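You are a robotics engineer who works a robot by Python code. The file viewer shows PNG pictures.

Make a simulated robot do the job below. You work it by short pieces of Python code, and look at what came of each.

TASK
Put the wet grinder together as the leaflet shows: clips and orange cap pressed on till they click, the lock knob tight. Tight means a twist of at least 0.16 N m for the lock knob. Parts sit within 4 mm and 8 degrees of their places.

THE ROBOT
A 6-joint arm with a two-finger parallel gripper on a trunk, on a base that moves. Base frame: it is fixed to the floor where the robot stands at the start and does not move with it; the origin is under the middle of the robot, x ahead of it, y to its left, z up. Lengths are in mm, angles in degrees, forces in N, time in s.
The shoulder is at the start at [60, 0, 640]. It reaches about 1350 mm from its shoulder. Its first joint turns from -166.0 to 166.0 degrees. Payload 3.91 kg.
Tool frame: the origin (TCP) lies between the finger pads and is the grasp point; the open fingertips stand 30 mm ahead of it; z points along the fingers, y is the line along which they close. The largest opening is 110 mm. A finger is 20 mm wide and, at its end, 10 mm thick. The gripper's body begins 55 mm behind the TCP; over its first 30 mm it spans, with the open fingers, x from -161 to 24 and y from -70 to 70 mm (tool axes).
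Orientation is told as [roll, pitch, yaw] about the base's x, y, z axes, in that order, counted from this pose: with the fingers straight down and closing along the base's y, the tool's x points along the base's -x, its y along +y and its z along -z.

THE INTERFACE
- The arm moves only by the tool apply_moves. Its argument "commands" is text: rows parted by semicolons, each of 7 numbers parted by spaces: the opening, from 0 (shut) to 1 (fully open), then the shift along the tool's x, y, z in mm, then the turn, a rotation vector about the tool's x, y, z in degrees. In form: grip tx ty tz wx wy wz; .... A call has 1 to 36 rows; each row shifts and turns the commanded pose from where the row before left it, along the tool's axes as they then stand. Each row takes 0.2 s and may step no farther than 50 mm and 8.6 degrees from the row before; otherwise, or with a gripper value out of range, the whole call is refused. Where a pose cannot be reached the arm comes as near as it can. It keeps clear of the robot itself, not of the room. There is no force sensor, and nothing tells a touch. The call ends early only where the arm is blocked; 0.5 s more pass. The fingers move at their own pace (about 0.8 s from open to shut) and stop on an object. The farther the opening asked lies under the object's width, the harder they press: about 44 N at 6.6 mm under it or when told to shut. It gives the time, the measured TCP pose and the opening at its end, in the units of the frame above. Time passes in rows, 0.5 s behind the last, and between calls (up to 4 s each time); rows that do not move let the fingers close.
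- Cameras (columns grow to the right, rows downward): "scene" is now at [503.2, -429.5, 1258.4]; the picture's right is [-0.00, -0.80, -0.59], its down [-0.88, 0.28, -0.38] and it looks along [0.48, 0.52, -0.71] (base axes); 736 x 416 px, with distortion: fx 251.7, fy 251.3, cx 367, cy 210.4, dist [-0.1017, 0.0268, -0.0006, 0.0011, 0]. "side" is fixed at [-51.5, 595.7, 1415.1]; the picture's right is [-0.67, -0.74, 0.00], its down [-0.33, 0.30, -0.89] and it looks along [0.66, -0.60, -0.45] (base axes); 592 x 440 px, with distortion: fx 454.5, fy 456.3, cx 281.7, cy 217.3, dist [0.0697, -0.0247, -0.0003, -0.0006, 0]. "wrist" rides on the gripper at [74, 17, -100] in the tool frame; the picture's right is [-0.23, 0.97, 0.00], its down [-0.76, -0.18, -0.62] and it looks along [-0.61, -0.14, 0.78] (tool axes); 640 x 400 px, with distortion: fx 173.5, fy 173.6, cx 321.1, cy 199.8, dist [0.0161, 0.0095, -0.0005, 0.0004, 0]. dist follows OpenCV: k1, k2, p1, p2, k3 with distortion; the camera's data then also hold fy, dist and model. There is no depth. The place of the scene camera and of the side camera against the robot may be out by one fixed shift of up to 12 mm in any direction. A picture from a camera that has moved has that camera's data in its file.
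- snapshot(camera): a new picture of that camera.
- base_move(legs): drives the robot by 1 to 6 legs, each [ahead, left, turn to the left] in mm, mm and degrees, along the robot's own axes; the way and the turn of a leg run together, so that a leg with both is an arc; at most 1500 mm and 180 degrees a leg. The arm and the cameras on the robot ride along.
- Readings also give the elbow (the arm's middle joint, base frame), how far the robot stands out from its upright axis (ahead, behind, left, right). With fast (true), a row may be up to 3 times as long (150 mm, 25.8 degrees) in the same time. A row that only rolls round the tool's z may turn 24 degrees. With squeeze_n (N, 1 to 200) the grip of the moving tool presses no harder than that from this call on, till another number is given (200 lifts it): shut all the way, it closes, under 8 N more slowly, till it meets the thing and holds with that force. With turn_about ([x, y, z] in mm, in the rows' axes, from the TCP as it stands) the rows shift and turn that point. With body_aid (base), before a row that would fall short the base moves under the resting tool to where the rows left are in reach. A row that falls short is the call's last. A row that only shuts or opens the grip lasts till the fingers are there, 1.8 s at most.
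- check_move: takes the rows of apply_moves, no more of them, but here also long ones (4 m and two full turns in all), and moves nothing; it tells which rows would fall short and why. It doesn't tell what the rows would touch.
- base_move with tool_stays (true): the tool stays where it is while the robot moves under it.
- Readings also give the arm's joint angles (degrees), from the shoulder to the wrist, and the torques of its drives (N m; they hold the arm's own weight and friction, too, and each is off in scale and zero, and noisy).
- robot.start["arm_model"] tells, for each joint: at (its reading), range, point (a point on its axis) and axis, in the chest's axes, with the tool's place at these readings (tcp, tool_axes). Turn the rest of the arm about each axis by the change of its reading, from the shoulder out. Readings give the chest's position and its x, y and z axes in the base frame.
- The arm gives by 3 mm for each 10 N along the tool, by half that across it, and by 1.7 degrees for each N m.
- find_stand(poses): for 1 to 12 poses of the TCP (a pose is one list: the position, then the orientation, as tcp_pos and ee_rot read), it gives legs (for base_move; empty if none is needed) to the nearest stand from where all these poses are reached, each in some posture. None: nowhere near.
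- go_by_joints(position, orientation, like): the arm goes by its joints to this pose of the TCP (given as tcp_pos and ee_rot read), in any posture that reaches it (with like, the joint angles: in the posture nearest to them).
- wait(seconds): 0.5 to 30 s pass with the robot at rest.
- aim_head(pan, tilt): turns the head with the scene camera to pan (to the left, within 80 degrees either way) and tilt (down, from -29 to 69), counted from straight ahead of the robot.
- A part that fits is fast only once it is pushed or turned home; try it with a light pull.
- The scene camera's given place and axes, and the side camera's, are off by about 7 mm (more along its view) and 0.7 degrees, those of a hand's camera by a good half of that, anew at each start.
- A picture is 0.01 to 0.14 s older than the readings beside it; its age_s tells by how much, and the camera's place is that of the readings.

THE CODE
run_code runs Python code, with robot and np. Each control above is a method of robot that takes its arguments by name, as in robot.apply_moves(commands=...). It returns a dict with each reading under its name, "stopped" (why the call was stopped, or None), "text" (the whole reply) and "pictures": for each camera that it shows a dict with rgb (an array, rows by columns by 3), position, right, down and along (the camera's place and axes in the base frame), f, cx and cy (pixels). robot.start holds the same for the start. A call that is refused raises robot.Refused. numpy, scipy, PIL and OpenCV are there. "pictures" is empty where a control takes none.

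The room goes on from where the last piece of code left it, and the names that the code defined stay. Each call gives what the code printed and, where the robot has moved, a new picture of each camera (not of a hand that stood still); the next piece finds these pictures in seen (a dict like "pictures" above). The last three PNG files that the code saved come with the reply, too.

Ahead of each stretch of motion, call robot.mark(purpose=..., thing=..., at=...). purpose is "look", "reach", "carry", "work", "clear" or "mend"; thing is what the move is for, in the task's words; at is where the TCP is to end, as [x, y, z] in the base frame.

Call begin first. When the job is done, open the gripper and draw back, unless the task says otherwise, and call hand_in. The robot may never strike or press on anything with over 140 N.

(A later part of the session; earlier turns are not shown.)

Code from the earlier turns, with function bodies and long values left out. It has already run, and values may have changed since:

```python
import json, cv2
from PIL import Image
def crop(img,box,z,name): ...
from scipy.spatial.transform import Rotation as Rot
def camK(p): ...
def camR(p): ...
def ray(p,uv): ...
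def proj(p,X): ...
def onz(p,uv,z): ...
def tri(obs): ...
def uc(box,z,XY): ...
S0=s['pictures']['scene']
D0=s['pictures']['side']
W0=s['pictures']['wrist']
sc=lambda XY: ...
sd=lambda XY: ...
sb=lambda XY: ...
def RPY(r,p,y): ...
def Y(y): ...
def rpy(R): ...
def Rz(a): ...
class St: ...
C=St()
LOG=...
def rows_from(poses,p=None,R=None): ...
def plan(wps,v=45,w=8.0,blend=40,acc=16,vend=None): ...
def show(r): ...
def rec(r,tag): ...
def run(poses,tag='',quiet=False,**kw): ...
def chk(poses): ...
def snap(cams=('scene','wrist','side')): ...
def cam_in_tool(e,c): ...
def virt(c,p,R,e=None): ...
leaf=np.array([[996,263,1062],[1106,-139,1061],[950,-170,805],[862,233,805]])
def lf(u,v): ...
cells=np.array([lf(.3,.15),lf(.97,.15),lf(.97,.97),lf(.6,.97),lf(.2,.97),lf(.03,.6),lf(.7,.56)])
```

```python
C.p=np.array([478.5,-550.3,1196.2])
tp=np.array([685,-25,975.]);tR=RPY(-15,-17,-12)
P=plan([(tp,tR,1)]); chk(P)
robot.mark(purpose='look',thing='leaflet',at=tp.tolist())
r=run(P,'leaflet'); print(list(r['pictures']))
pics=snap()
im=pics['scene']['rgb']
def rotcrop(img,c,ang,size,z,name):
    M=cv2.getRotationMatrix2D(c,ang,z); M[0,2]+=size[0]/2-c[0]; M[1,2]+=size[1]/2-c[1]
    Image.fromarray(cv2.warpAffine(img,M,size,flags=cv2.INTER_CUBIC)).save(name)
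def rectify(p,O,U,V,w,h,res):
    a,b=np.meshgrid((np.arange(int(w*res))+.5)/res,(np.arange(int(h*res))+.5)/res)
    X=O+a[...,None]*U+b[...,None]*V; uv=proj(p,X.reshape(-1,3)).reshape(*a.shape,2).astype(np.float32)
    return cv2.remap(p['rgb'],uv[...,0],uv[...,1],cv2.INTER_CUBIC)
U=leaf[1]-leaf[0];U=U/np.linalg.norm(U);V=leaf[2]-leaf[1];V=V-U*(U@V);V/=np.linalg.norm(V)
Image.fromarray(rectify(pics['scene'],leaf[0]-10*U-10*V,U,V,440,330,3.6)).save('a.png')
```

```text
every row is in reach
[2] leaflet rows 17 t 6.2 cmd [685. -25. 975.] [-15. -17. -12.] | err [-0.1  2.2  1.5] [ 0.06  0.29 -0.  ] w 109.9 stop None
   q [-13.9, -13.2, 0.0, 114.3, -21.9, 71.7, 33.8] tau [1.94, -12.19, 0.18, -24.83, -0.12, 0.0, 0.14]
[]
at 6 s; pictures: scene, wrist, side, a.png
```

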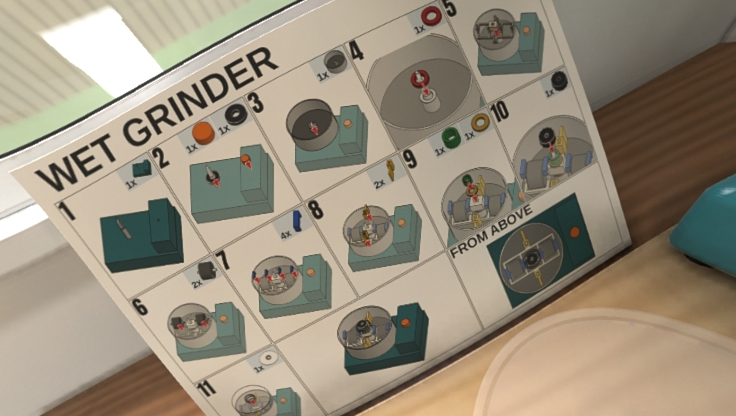

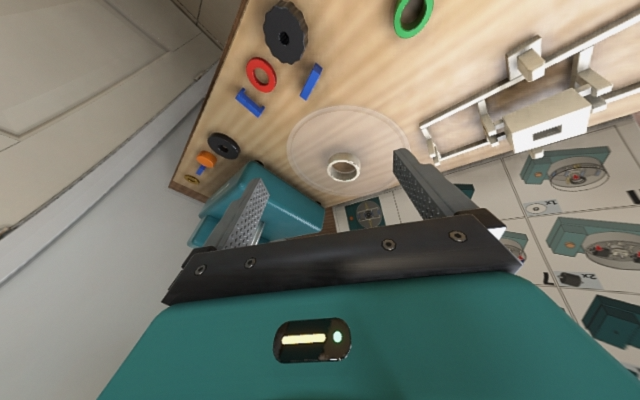

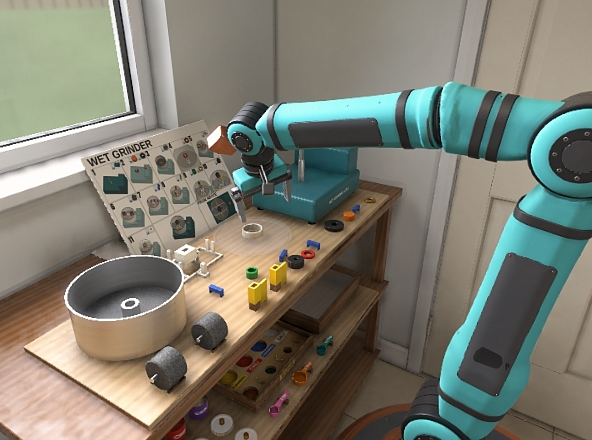

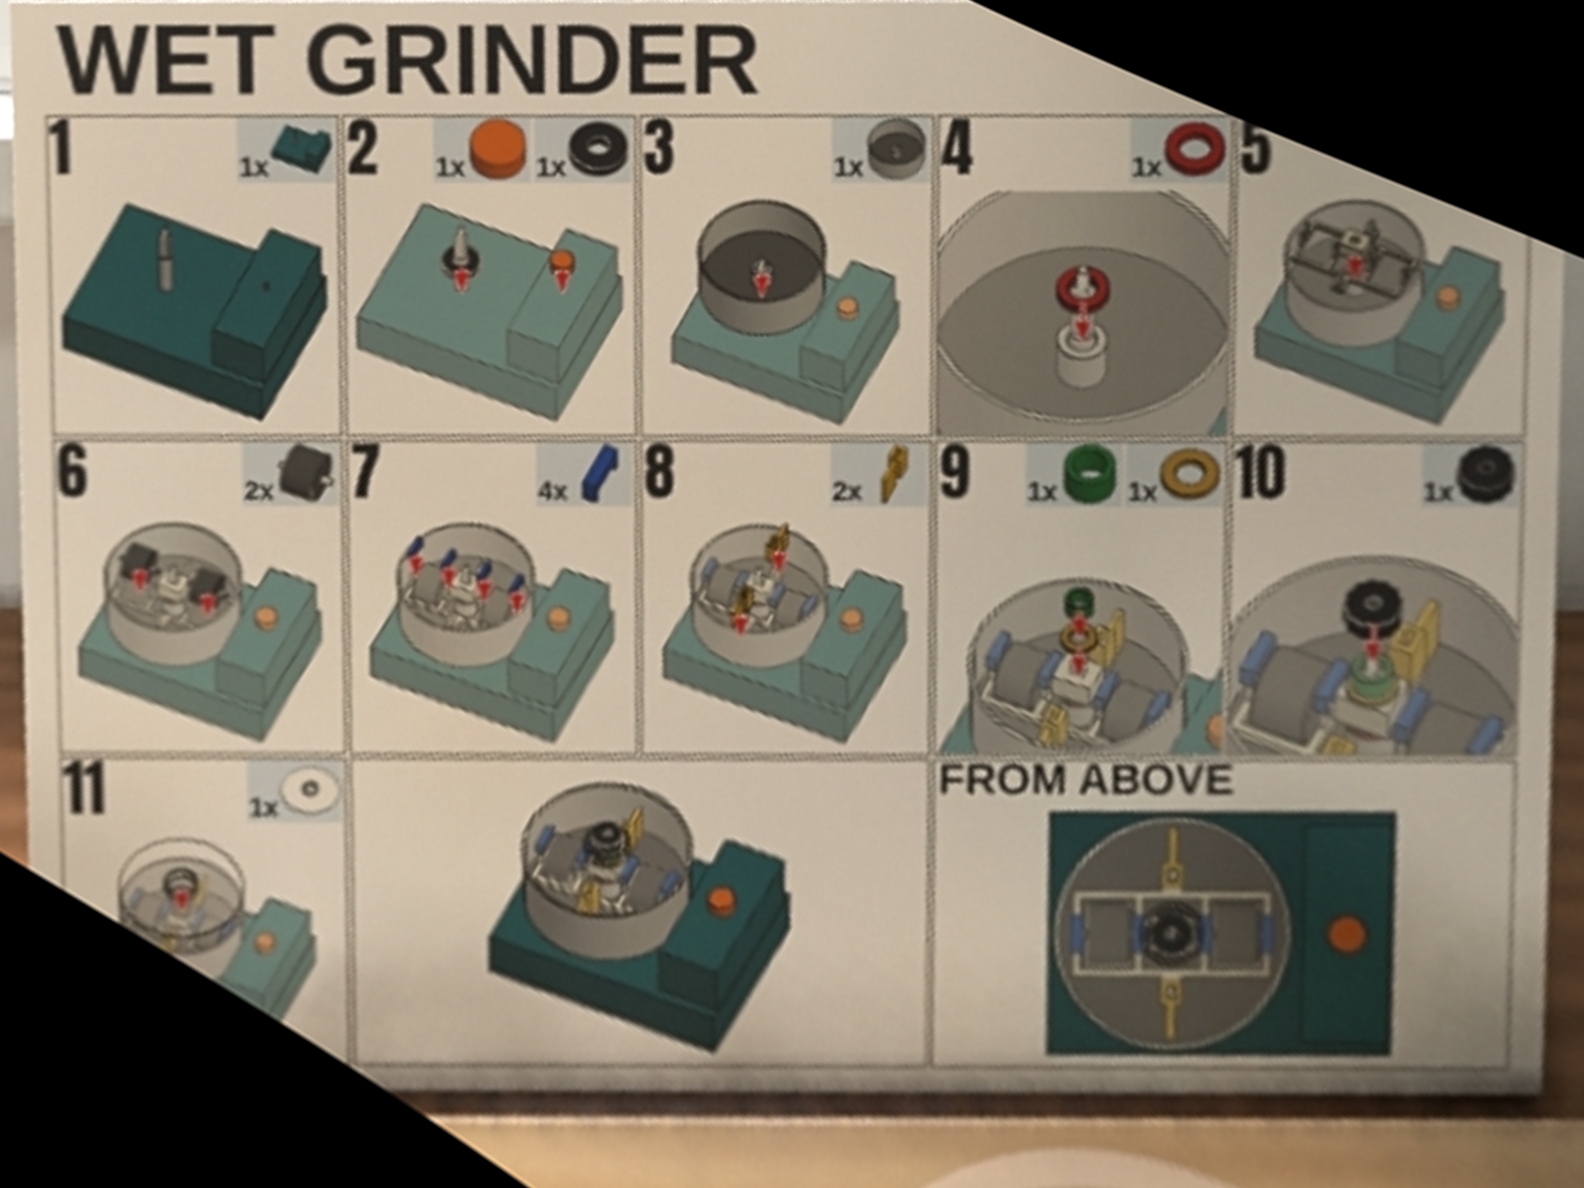

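```python
def snapavg(c,n=4):
    ps=[robot.snapshot(camera=c)['pictures'][c] for i in range(n)]
    q=dict(ps[0]); q['rgb']=np.clip(np.mean([p['rgb'].astype(float) for p in ps],0)+.5,0,255).astype(np.uint8); q['sd']=float(np.std(ps[0]['rgb'].astype(float)-ps[-1]['rgb'])); return q
def snap(cams=('scene','wrist','side'),n=3):
    for c in cams: LOG[-1]['pics'][c]=snapavg(c,n)
    return LOG[-1]['pics']
pics=snap(n=5); print([pics[c]['sd'] for c in pics])
O=leaf[0]-10*U-10*V
def rc(x,y,w,h,res): return rectify(pics['scene'],O+U*x/3.6+V*y/3.6,U,V,w/3.6,h/3.6,res)
Image.fromarray(rc(930,440,600,640,8)).save('a.png')
Image.fromarray(rc(50,440,880,320,7)).save('b.png')
crop(pics['wrist']['rgb'],(400,0,640,200),6,'c.png')
```

```text
[1.162256717964843, 6.80545251227638, 1.0836511353118308]
at 6 s; pictures: a.png, b.png, c.png
```

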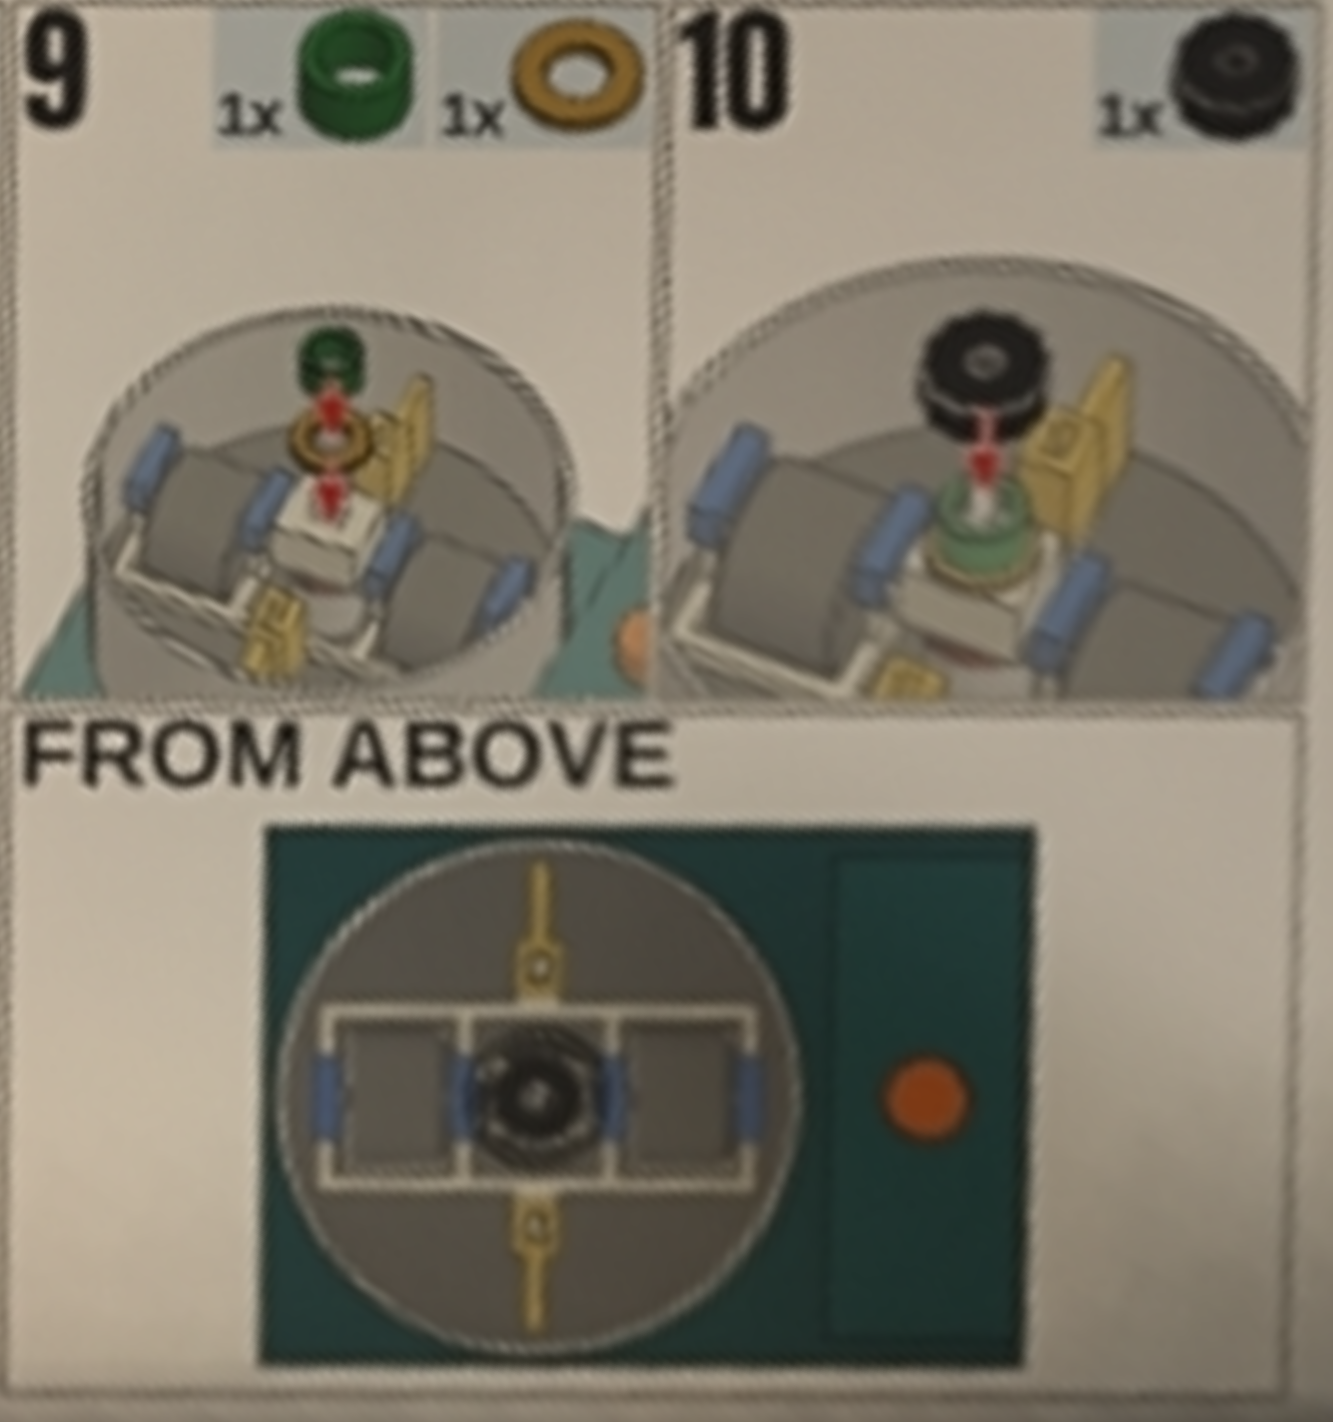

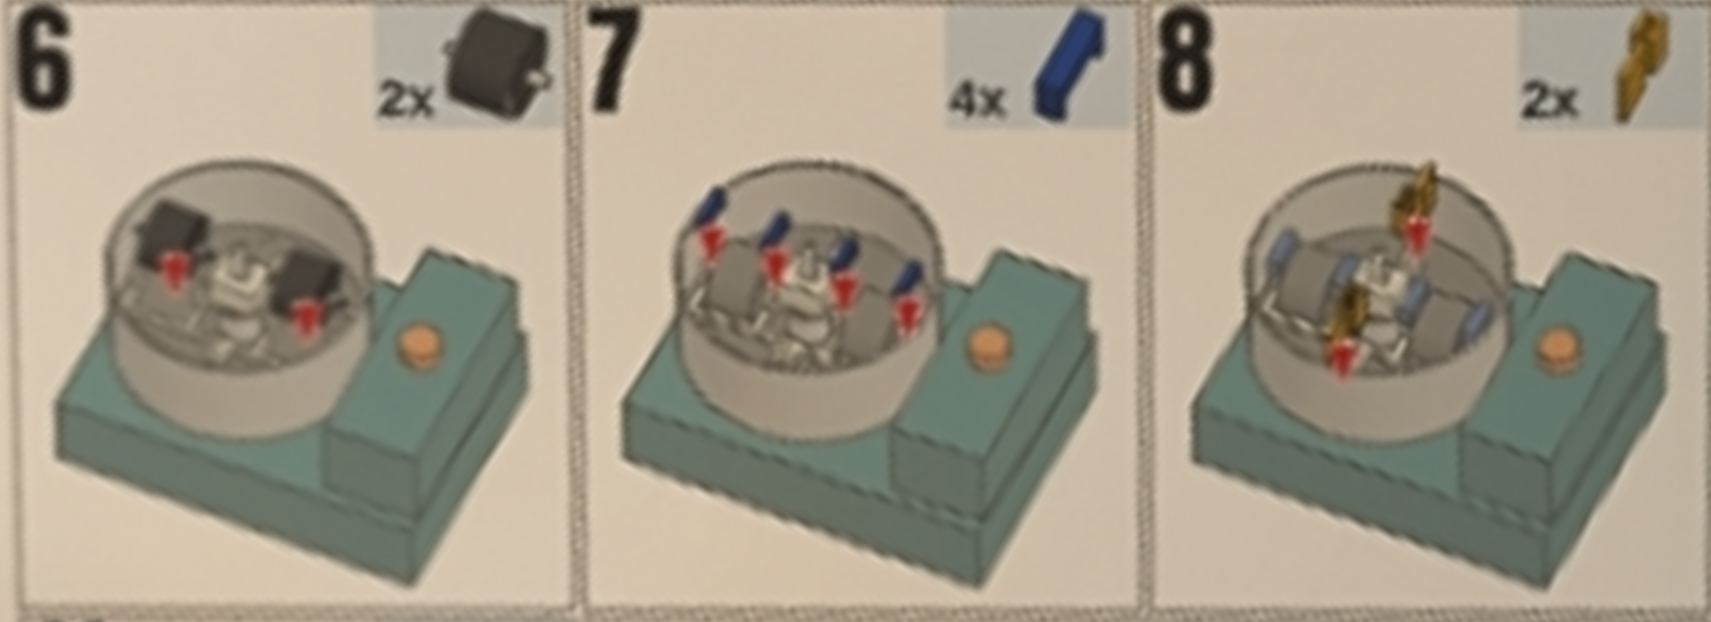

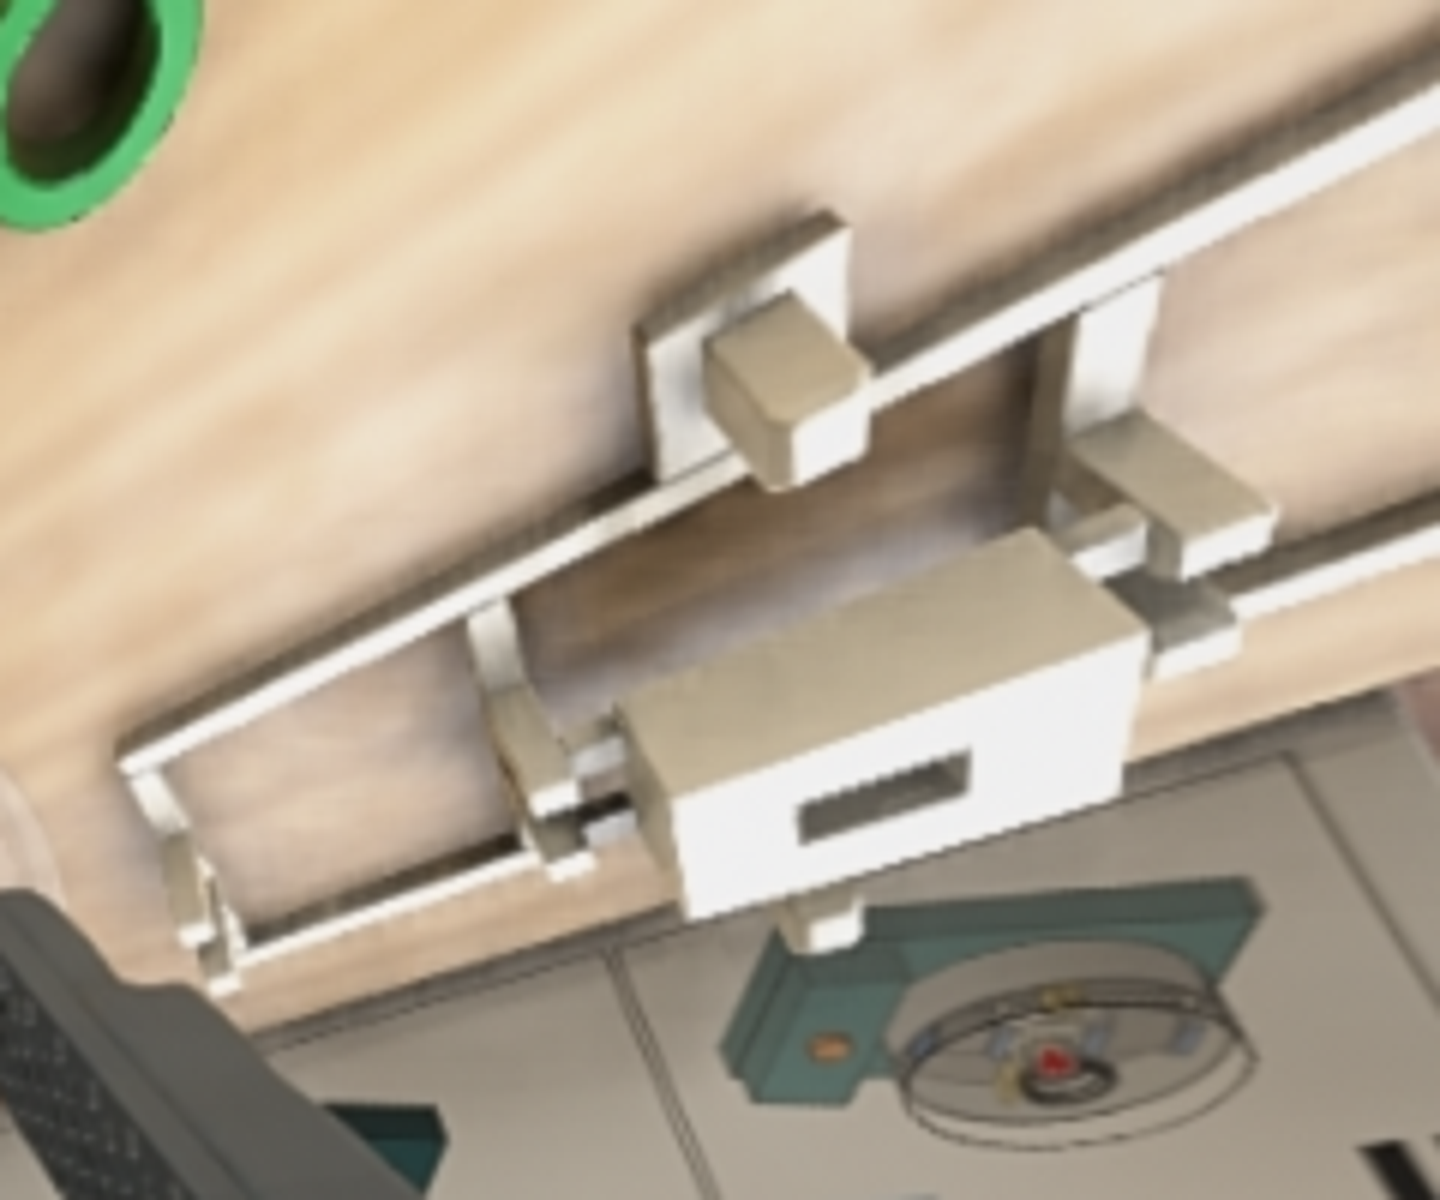

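```python
robot.mark(purpose='look',thing='fingers and parts (head turned to the work)',at=C.p.tolist())
r=robot.aim_head(pan=0,tilt=30); print(r['text']); rec(r,'head'); pics=snap()
t,R=cam_in_tool(LOG[-1],'scene'); print(t,R)
print(cam_in_tool(LOG[-2],'scene')[0],cam_in_tool(LOG[-2],'wrist')[0],cam_in_tool(LOG[-1],'wrist')[0])
crop(pics['side']['rgb'],(170,80,330,240),6,'a.png')
```

```text
time_s: 7.9
tcp_pos: [685.0, -22.8, 976.4]
ee_rot: [-15.0, -16.7, -12.0]
gripper_width: 109.9
joint angles: [-13.9, -13.2, 0.0, 114.3, -21.9, 71.7, 33.8]
joint torques: [0.94, -11.88, 0.5, -25.14, -0.12, 0.03, 0.11]
elbow: [106.1, -92.5, 1228.0]
robot x, y, heading: [135.4, -72.6, 0.1]
stands out: [640.0, 305.0, 305.0, 305.0]
chest position: [196.3, -70.1, 640.3]
chest axes: [[1.0, 0.0012, -0.0019], [-0.0012, 1.0, -0.0002], [0.0019, 0.0002, 1.0]]
head pan, tilt: [-0.1, 30.0]
[-51.65   0.87 -23.61] [[-0.    0.86  0.5 ]
 [-1.   -0.   -0.  ]
 [-0.   -0.5   0.86]]
[-159.8    51.46  -63.03] [  72.91   18.94 -102.96] [  72.85   18.99 -102.84]
at 8 s; pictures: scene, wrist, side, a.png
```

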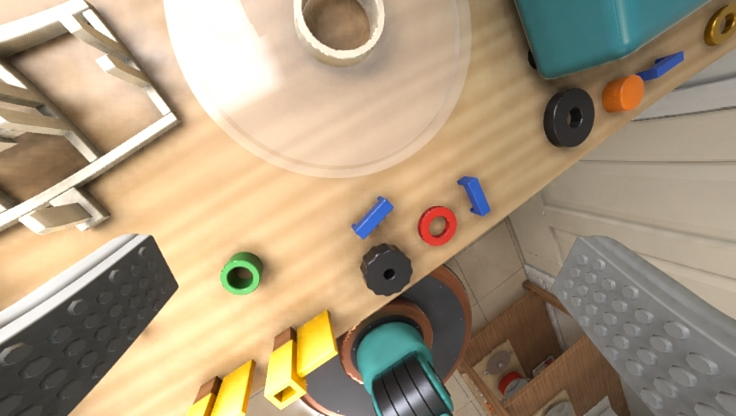

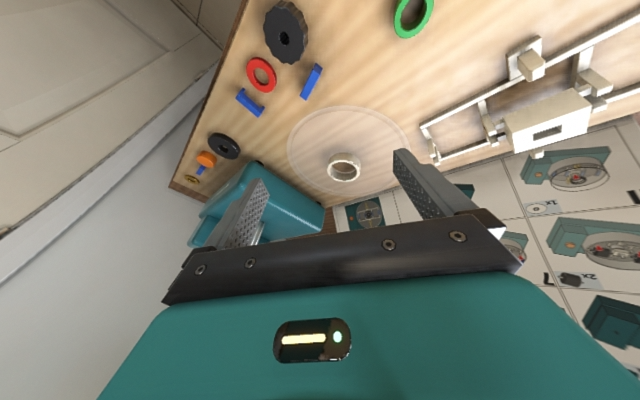

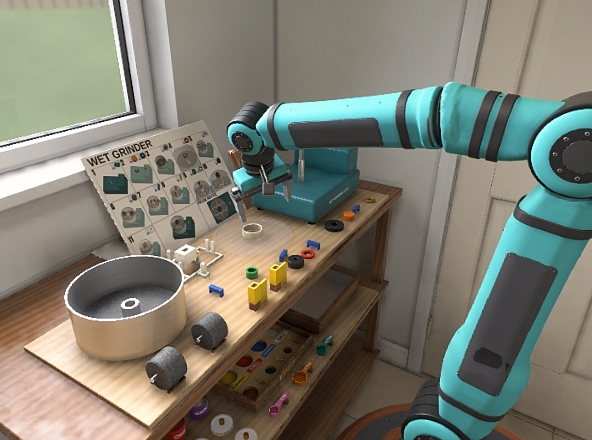

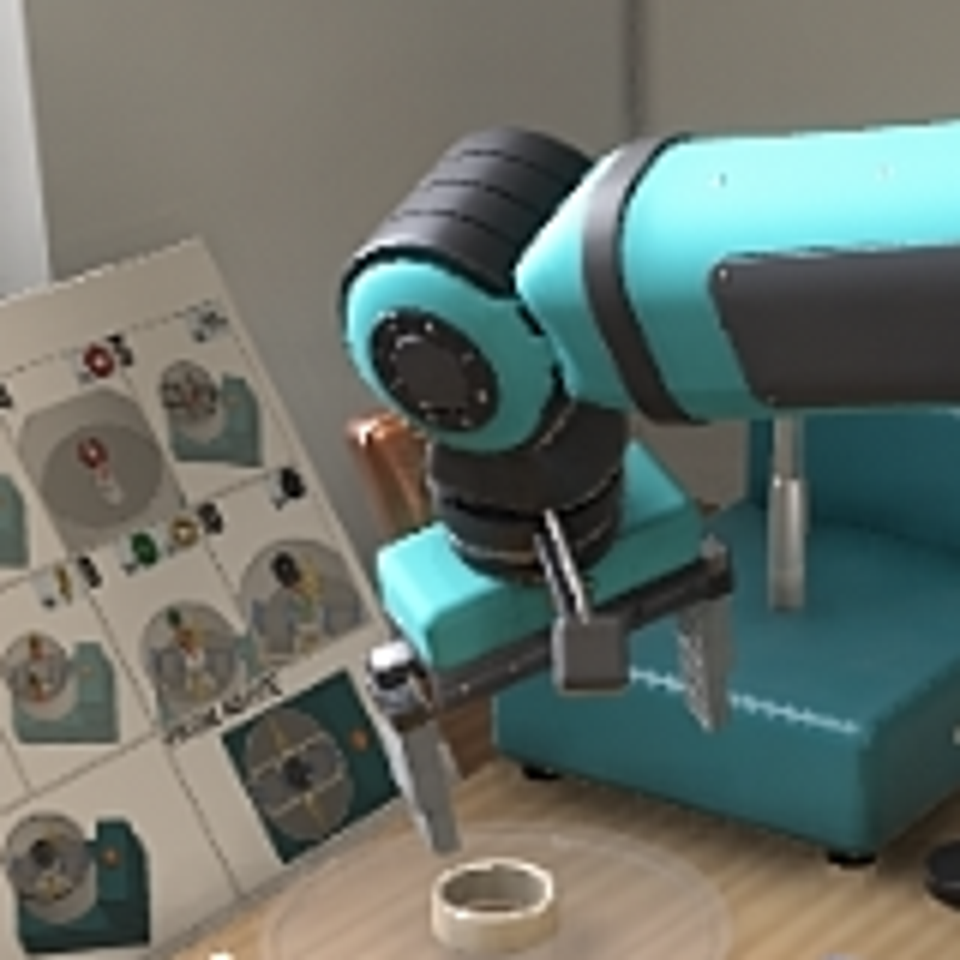

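```python
from scipy.ndimage import map_coordinates, gaussian_filter
from scipy.spatial import cKDTree
PAR={};PRI={}
def addp(n,v,sg,keep=False):
    if keep and n in PAR: return
    PAR[n]=float(v);PRI[n]=(float(v),float(sg))
SIX=['x','y','z','a','b','c']
def add6(n,st,sr):
    for i,k in enumerate(SIX): addp(n+'.'+k,0,st if i<3 else sr,keep=True)
def rv(a):
    return cv2.Rodrigues(np.radians(np.array(a,float)))[0]
def get6(P,n): return np.array([P[n+'.x'],P[n+'.y'],P[n+'.z']]),rv([P[n+'.a'],P[n+'.b'],P[n+'.c']])
def Rx_(a): return rv([a,0,0])
def Ry_(a): return rv([0,a,0])
def Rz(a): return rv([0,0,a])
MOUNT={'wrist':(np.array([73.,17,-101.]),cam_in_tool(LOG[0],'wrist')[1]),'sc0':(np.array([-160.6,50,-62.3]),cam_in_tool(LOG[0],'scene')[1]),
       'sc1':(np.array([-52.,0,-22.5]),Ry_(30)@np.array([[0,1,0],[-1,0,0],[0,0,1.]]))}
add6('wrist',4,.7);add6('sc0',8,1);add6('sc1',8,1);add6('side',12,1)
for i,e in enumerate(LOG): e['head']='sc0' if i<3 else 'sc1'; e['pose']='e%d'%min(i,2)
add6('e0',2.5,.2);add6('e1',1,.2);add6('e2',1,.2)
HEAD='sc1'
def rec(r,tag):
    i=len(LOG); LOG.append(dict(tag=tag,p=C.p.copy(),R=C.R.copy(),g=C.g,r={k:v for k,v in r.items() if k not in('pictures',)},pics={},head=HEAD,pose='e%d'%i)); add6('e%d'%i,.8,.15)
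    return LOG[-1]
def toolpose(P,i):
    e=LOG[i]; t,R=get6(P,e['pose']); return e['p']+t,R@e['R']
def camname(i,c): return LOG[i]['head'] if c=='scene' else c
def campose(P,i,c):
    t,R=get6(P,camname(i,c))
    if c=='side': return np.array(D0['position'])+t,R@camR(D0)
    p,Q=toolpose(P,i); mt,mR=MOUNT[camname(i,c)]; return p+Q@(mt+t),Q@R@mR
INTR={'scene':S0,'wrist':W0,'side':D0}
def projc(c,o,R,X):
    p=INTR[c]; Xc=(X-o)@R; z=np.maximum(Xc[:,2],1e-3)
    x=Xc[:,0]/z; y=Xc[:,1]/z; k1,k2,p1,p2,k3=p['dist']; r2=x*x+y*y; d=1+k1*r2+k2*r2**2
    return np.stack([p['f']*(x*d+2*p1*x*y+p2*(r2+2*x*x))+p['cx'],p['fy']*(y*d+p1*(r2+2*y*y)+2*p2*x*y)+p['cy']],1)
def cam(i,c,P=None):
    i=i%len(LOG); o,R=campose(P or PAR,i,c); q=dict(INTR[c]); q.update(position=o,right=R[:,0],down=R[:,1],along=R[:,2])
    if c in LOG[i]['pics']: q['rgb']=LOG[i]['pics'][c]['rgb']
    return q
# primitives
def cyl(c,R,ro,ri,h0,h1): return ('cyl',np.array(c,float),R,(ro,ri,h0,h1))
def box(c,R,lo,hi): return ('box',np.array(c,float),R,(np.array(lo,float),np.array(hi,float)))
BE=[(ax,s1,s2) for ax in range(3) for s1 in(0,1) for s2 in(0,1)]
def nedges(pr): return 12 if pr[0]=='box' else 6
def edge_pts(pr,k,t,o):
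    kind,c,R,d=pr
    if kind=='box':
        ax,s1,s2=BE[k]; L=np.zeros((len(t),3)); L[:,ax]=d[0][ax]+t*(d[1][ax]-d[0][ax]); L[:,(ax+1)%3]=d[s1][(ax+1)%3]; L[:,(ax+2)%3]=d[s2][(ax+2)%3]
    else:
        ro,ri,h0,h1=d
        if k<4:   # 0 outer top,1 inner top,2 outer bottom,3 inner bottom
            r=(ro,ri)[k%2]; h=(h1,h0)[k//2]; L=np.stack([r*np.cos(2*np.pi*t),r*np.sin(2*np.pi*t),np.full(len(t),h)],1)
        else:
            ol=R.T@(o-c); a=np.arctan2(ol[1],ol[0])+(1 if k==4 else -1)*np.arccos(min(1,ro/max(np.hypot(ol[0],ol[1]),1e-6)))
            L=np.stack([np.full(len(t),ro*np.cos(a)),np.full(len(t),ro*np.sin(a)),h0+t*(h1-h0)],1)
    return c+L@R.T
def hidden(pr,o,X,eps=.25):
    kind,c,R,d=pr; ol=R.T@(o-c); D=(X-o)@R; D=np.where(np.abs(D)<1e-9,1e-9,D); t0=np.zeros(len(X)); t1=np.ones(len(X))
    if kind=='box':
        a=(d[0]+eps-ol)/D;b=(d[1]-eps-ol)/D
        return np.maximum(t0,np.minimum(a,b).max(1))<np.minimum(t1,np.maximum(a,b).min(1))
    ro,ri,h0,h1=d; a=(h0+eps-ol[2])/D[:,2];b=(h1-eps-ol[2])/D[:,2]; t0=np.maximum(t0,np.minimum(a,b));t1=np.minimum(t1,np.maximum(a,b))
    A=D[:,0]**2+D[:,1]**2;B=D[:,0]*ol[0]+D[:,1]*ol[1]
    def iv(r):
        q=B*B-A*(ol[0]**2+ol[1]**2-r*r); sq=np.sqrt(np.maximum(q,0)); return (-B-sq)/A,(-B+sq)/A,q>0
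    a,b,ok=iv(ro-eps); t0=np.maximum(t0,a);t1=np.minimum(t1,b); h=ok&(t0<t1)
    if ri>0:
        a,b,ok=iv(ri+eps); h&=~(ok&(a<=t0)&(b>=t1))
    return h
class Track(dict):
    def __init__(s,d): s.d=d; s.used=set()
    def __getitem__(s,k): s.used.add(k); return s.d[k]
OBJ={}   # name -> dict(fn(P,i)->prims, span=(i0,i1), use=filter(prim idx, edge idx))
def obj(name,fn,i0=0,i1=10**6,use=None,fit=True,occl=True): OBJ[name]=dict(fn=fn,i0=i0,i1=i1,use=use,fit=fit,occl=occl)
def live(i): return [n for n,o in OBJ.items() if o['i0']<=i<=o['i1']]
def hand_prims(P,i):
    p,R=toolpose(P,i); w=LOG[i]['r']['gripper_width']/2
    return [box(p,R,[-11.5,w-.8,-55],[11.5,w+12,31.5]),box(p,R,[-11.5,-w-12,-55],[11.5,-w+.8,31.5]),box(p,R,[-11.5,w,-55],[11.5,w+18,5]),box(p,R,[-11.5,-w-18,-55],[11.5,-w,5]),box(p,R,[-24,-73,-90],[24,73,-53])]
def samples(i,c,names=None,step=2.0):
    o,R=campose(PAR,i,c); H,W=INTR[c]['rgb'].shape[:2]; prs={n:OBJ[n]['fn'](PAR,i) for n in live(i)}
    occ=[p for n in prs if OBJ[n]['occl'] for p in prs[n]]+hand_prims(PAR,i); out=[]
    for n in (names or prs):
        if n not in prs: continue
        for j,pr in enumerate(prs[n]):
            for k in range(nedges(pr)):
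                if pr[0]=='cyl' and k in(1,3) and pr[3][1]<=0: continue
                t=np.linspace(0,1,17); X=edge_pts(pr,k,t,o); Xc=(X-o)@R
                good=(Xc[:,2]>5)&(np.hypot(Xc[:,0],Xc[:,1])<2.3*Xc[:,2])
                if good.sum()<2: continue
                L=np.linalg.norm(np.diff(projc(c,o,R,X),axis=0),axis=1)[good[1:]&good[:-1]]
                if len(L)==0: continue
                N=int(np.clip(L.mean()*16/step,2,250)); t=(np.arange(N)+.5)/N
                X=edge_pts(pr,k,t,o); Xc=(X-o)@R; uv=projc(c,o,R,X)
                ok=(Xc[:,2]>5)&(np.hypot(Xc[:,0],Xc[:,1])<2.3*Xc[:,2])&(uv[:,0]>3)&(uv[:,0]<W-4)&(uv[:,1]>3)&(uv[:,1]<H-4)
                if not ok.any(): continue
                t,X,uv=t[ok],X[ok],uv[ok]; ok=np.ones(len(t),bool)
                for q in occ:
                    ok&=~hidden(q,o,X)
                    if not ok.any(): break
                if not ok.any(): continue
                t,uv=t[ok],uv[ok]; T=projc(c,o,R,edge_pts(pr,k,t+1e-4,o))-uv; T/=np.linalg.norm(T,axis=1)[:,None]+1e-12
                out.append(dict(n=n,j=j,k=k,t=t,uv=uv,nr=np.stack([-T[:,1],T[:,0]],1)))
    return out
OBS={}
def measure(i,c,names,win=3,thr=5,sep=2.2,wt=1):
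    i=i%len(LOG)
    if c not in LOG[i]['pics']: return
    pic=LOG[i]['pics'][c]
    if 'f32' not in pic: pic['f32']=gaussian_filter(pic['rgb'].astype(np.float32),(.5,.5,0))
    im=pic['f32']
    for n in names:
        OBS.pop((i,c,n),None)
        if n not in live(i): continue
        S=samples(i,c,[n]); g=[]
        for a,sm in enumerate(S):
            use=OBJ[n]['use']
            if use and not use(sm['j'],sm['k']): continue
            d=np.arange(-win-1,win+1.01,.25); uv,nr=sm['uv'],sm['nr']; tg=np.stack([nr[:,1],-nr[:,0]],1); pf=0
            for off in(-.7,0,.7):
                Q=uv[:,None]+d[None,:,None]*nr[:,None]+off*tg[:,None]
                pf=pf+cv2.remap(im,Q[...,0].astype(np.float32),Q[...,1].astype(np.float32),cv2.INTER_CUBIC,borderMode=cv2.BORDER_REPLICATE)/3
            G=np.linalg.norm(pf[:,4:]-pf[:,:-4],axis=2)/np.sqrt(3); dd=d[2:-2]
            pk=np.zeros_like(G,bool); pk[:,1:-1]=(G[:,1:-1]>=G[:,:-2])&(G[:,1:-1]>G[:,2:])
            sc_=np.where(pk,G*np.exp(-.5*(dd/(win*.8))**2),0); b=np.clip(sc_.argmax(1),1,len(dd)-2); ar=np.arange(len(b))
            g0,g1,g2=G[ar,b-1],G[ar,b],G[ar,b+1]; off=dd[b]+.25*np.clip(.5*(g0-g2)/np.minimum(g0-2*g1+g2,-1e-6),-1,1)
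            ok=(g1>thr)&(sc_.max(1)>0)&(np.abs(off)<=win)
            oth=[x['uv'] for bb,x in enumerate(S) if bb!=a]
            if oth and sep>0: ok&=cKDTree(np.vstack(oth)).query(uv)[0]>sep
            if ok.sum()>=1: g.append(dict(j=sm['j'],k=sm['k'],t=sm['t'][ok],q=(uv+off[:,None]*nr)[ok],nr=nr[ok],w=wt*np.minimum(1,g1[ok]/15)/np.sqrt(1+ok.sum()/12)))
        if g: OBS[(i,c,n)]=g
PTS=[]  # hand-picked points: (i,c,fn(P)->X,uv,sigma)
def resid(P,key):
    if key[0]=='pt':
        i,c,fn,uv,sg=PTS[key[1]]; o,R=campose(P,i,c); return (projc(c,o,R,np.array([fn(P)],float))[0]-uv)
    i,c,n=key; o,R=campose(P,i,c); prs=OBJ[n]['fn'](P,i); g=OBS[key]
    X=np.vstack([edge_pts(prs[x['j']],x['k'],x['t'],o) for x in g])
    return ((projc(c,o,R,X)-np.vstack([x['q'] for x in g]))*np.vstack([x['nr'] for x in g])).sum(1)
COV={}
def solve(it=4,free=None,keys=None,sig=.35,rob=.5,verbose=True):
    keys=keys if keys is not None else list(OBS)+[('pt',a) for a in range(len(PTS))]
    dep={}
    for k in keys:
        T=Track(PAR); resid(T,k); dep[k]=[n for n in T.used if PRI[n][1]>0 and (free is None or free(n))]
    names=sorted({n for k in keys for n in dep[k]}); ix={n:a for a,n in enumerate(names)}; keys=[k for k in keys if dep[k]]
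    for _ in range(it):
        A=np.diag([1/PRI[n][1]**2 for n in names]); b=np.array([(PRI[n][0]-PAR[n])/PRI[n][1]**2 for n in names]); al=[]
        for k in keys:
            r=resid(PAR,k); J=np.zeros((len(r),len(dep[k])))
            for a,n in enumerate(dep[k]):
                v=PAR[n];PAR[n]=v+.01;J[:,a]=(resid(PAR,k)-r)/.01;PAR[n]=v
            if k[0]=='pt': w=np.full(2,1/PTS[k[1]][4]**2)/np.sqrt(1+(r/(3*PTS[k[1]][4]))**2)
            else: w=(np.concatenate([x['w'] for x in OBS[k]])/sig)**2/(1+(r/rob)**2); al.append(r)
            I=[ix[n] for n in dep[k]]; A[np.ix_(I,I)]+=J.T@(J*w[:,None]); b[I]-=J.T@(w*r)
        d=np.linalg.solve(A,b)
        for n,x in zip(names,d): PAR[n]+=x
    for n,x in zip(names,np.sqrt(np.diag(np.linalg.inv(A)))): COV[n]=x
    if verbose and al: al=np.concatenate(al); print('n',len(al),'median |r| %.2f'%np.median(np.abs(al)),'step %.2f'%np.abs(d).max())
def pp(*pre):
    for p in pre: print(p,' '.join('%s=%.2f(%.2f)'%(n[len(p)+1:],PAR[n],COV.get(n,-1)) for n in PAR if n.startswith(p+'.')))
def view(i,c,bx=None,z=None,names=None,X=None,rad=60,obs=True,model=True,size=800,gam=1):
    i=i%len(LOG); im=LOG[i]['pics'][c]['rgb']; H,W=im.shape[:2]
    if X is not None:
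        q=cam(i,c); u=proj(q,X)[0]; rp=rad*q['f']/max(((np.array(X)-q['position'])@q['along']),20); bx=(int(max(0,u[0]-rp)),int(max(0,u[1]-rp)),int(min(W,u[0]+rp)),int(min(H,u[1]+rp)))
        if bx[2]-bx[0]<8 or bx[3]-bx[1]<8: bx=None
    bx=bx or (0,0,W,H); z=z or size/max(bx[2]-bx[0],bx[3]-bx[1])
    o=cv2.warpAffine(im,np.array([[z,0,(.5-bx[0])*z-.5],[0,z,(.5-bx[1])*z-.5]]),(int((bx[2]-bx[0])*z),int((bx[3]-bx[1])*z)),flags=cv2.INTER_CUBIC)
    if gam!=1: o=(255*(o/255.)**gam).astype(np.uint8)
    tr=lambda u:tuple(int(v) for v in np.round(((u-bx[:2]+.5)*z-.5)*4))
    if model:
        for sm in samples(i,c,names,step=max(1.2,7/z)):
            for u in sm['uv']: cv2.circle(o,tr(u),4,(255,0,255),-1,cv2.LINE_AA,2)
    if obs and model:
        for (a,b,n),g in OBS.items():
            if a==i and b==c and (names is None or n in names):
                for x in g:
                    for u in x['q']: cv2.circle(o,tr(u),4,(0,255,0),-1,cv2.LINE_AA,2)
    cv2.putText(o,'%d %s %s z%.3f'%(i,c,str(tuple(bx[:2])),z),(4,14),0,.45,(255,255,0),1,cv2.LINE_AA); return o
def save(name,*ims):
    h=max(x.shape[0] for x in ims); Image.fromarray(np.hstack([np.pad(x,((0,h-x.shape[0]),(0,4),(0,0))) for x in ims])).save(name)
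I3=np.eye(3); addp('board.z',805,8)
def ringobj(n,x,y,ro,ri,h):
    addp(n+'.x',x,10);addp(n+'.y',y,10);addp(n+'.ro',ro,3);addp(n+'.ri',ri,3 if ri else 0);addp(n+'.h',h,3)
    obj(n,lambda P,i:[cyl([P[n+'.x'],P[n+'.y'],P['board.z']],I3,P[n+'.ro'],P[n+'.ri'],0,P[n+'.h'])])
ringobj('ring',694,-281.5,27,10,12);ringobj('cap',702.7,-355,17,0,17);ringobj('gold',743.7,-509.6,19,9.5,4);ringobj('red',634,-115.5,18,10,5)
ringobj('knob',617.6,-57,20,4,18);ringobj('green',656,48,13.5,9,16);ringobj('lidr',807,-76.6,27,23,22)
save('a.png',view(3,'scene',z=2.2)); save('b.png',view(2,'wrist',(160,0,460,220),z=4)); save('c.png',view(1,'scene',(270,230,600,400),z=4.5))
```

```text
at 8 s; pictures: a.png, b.png, c.png
```

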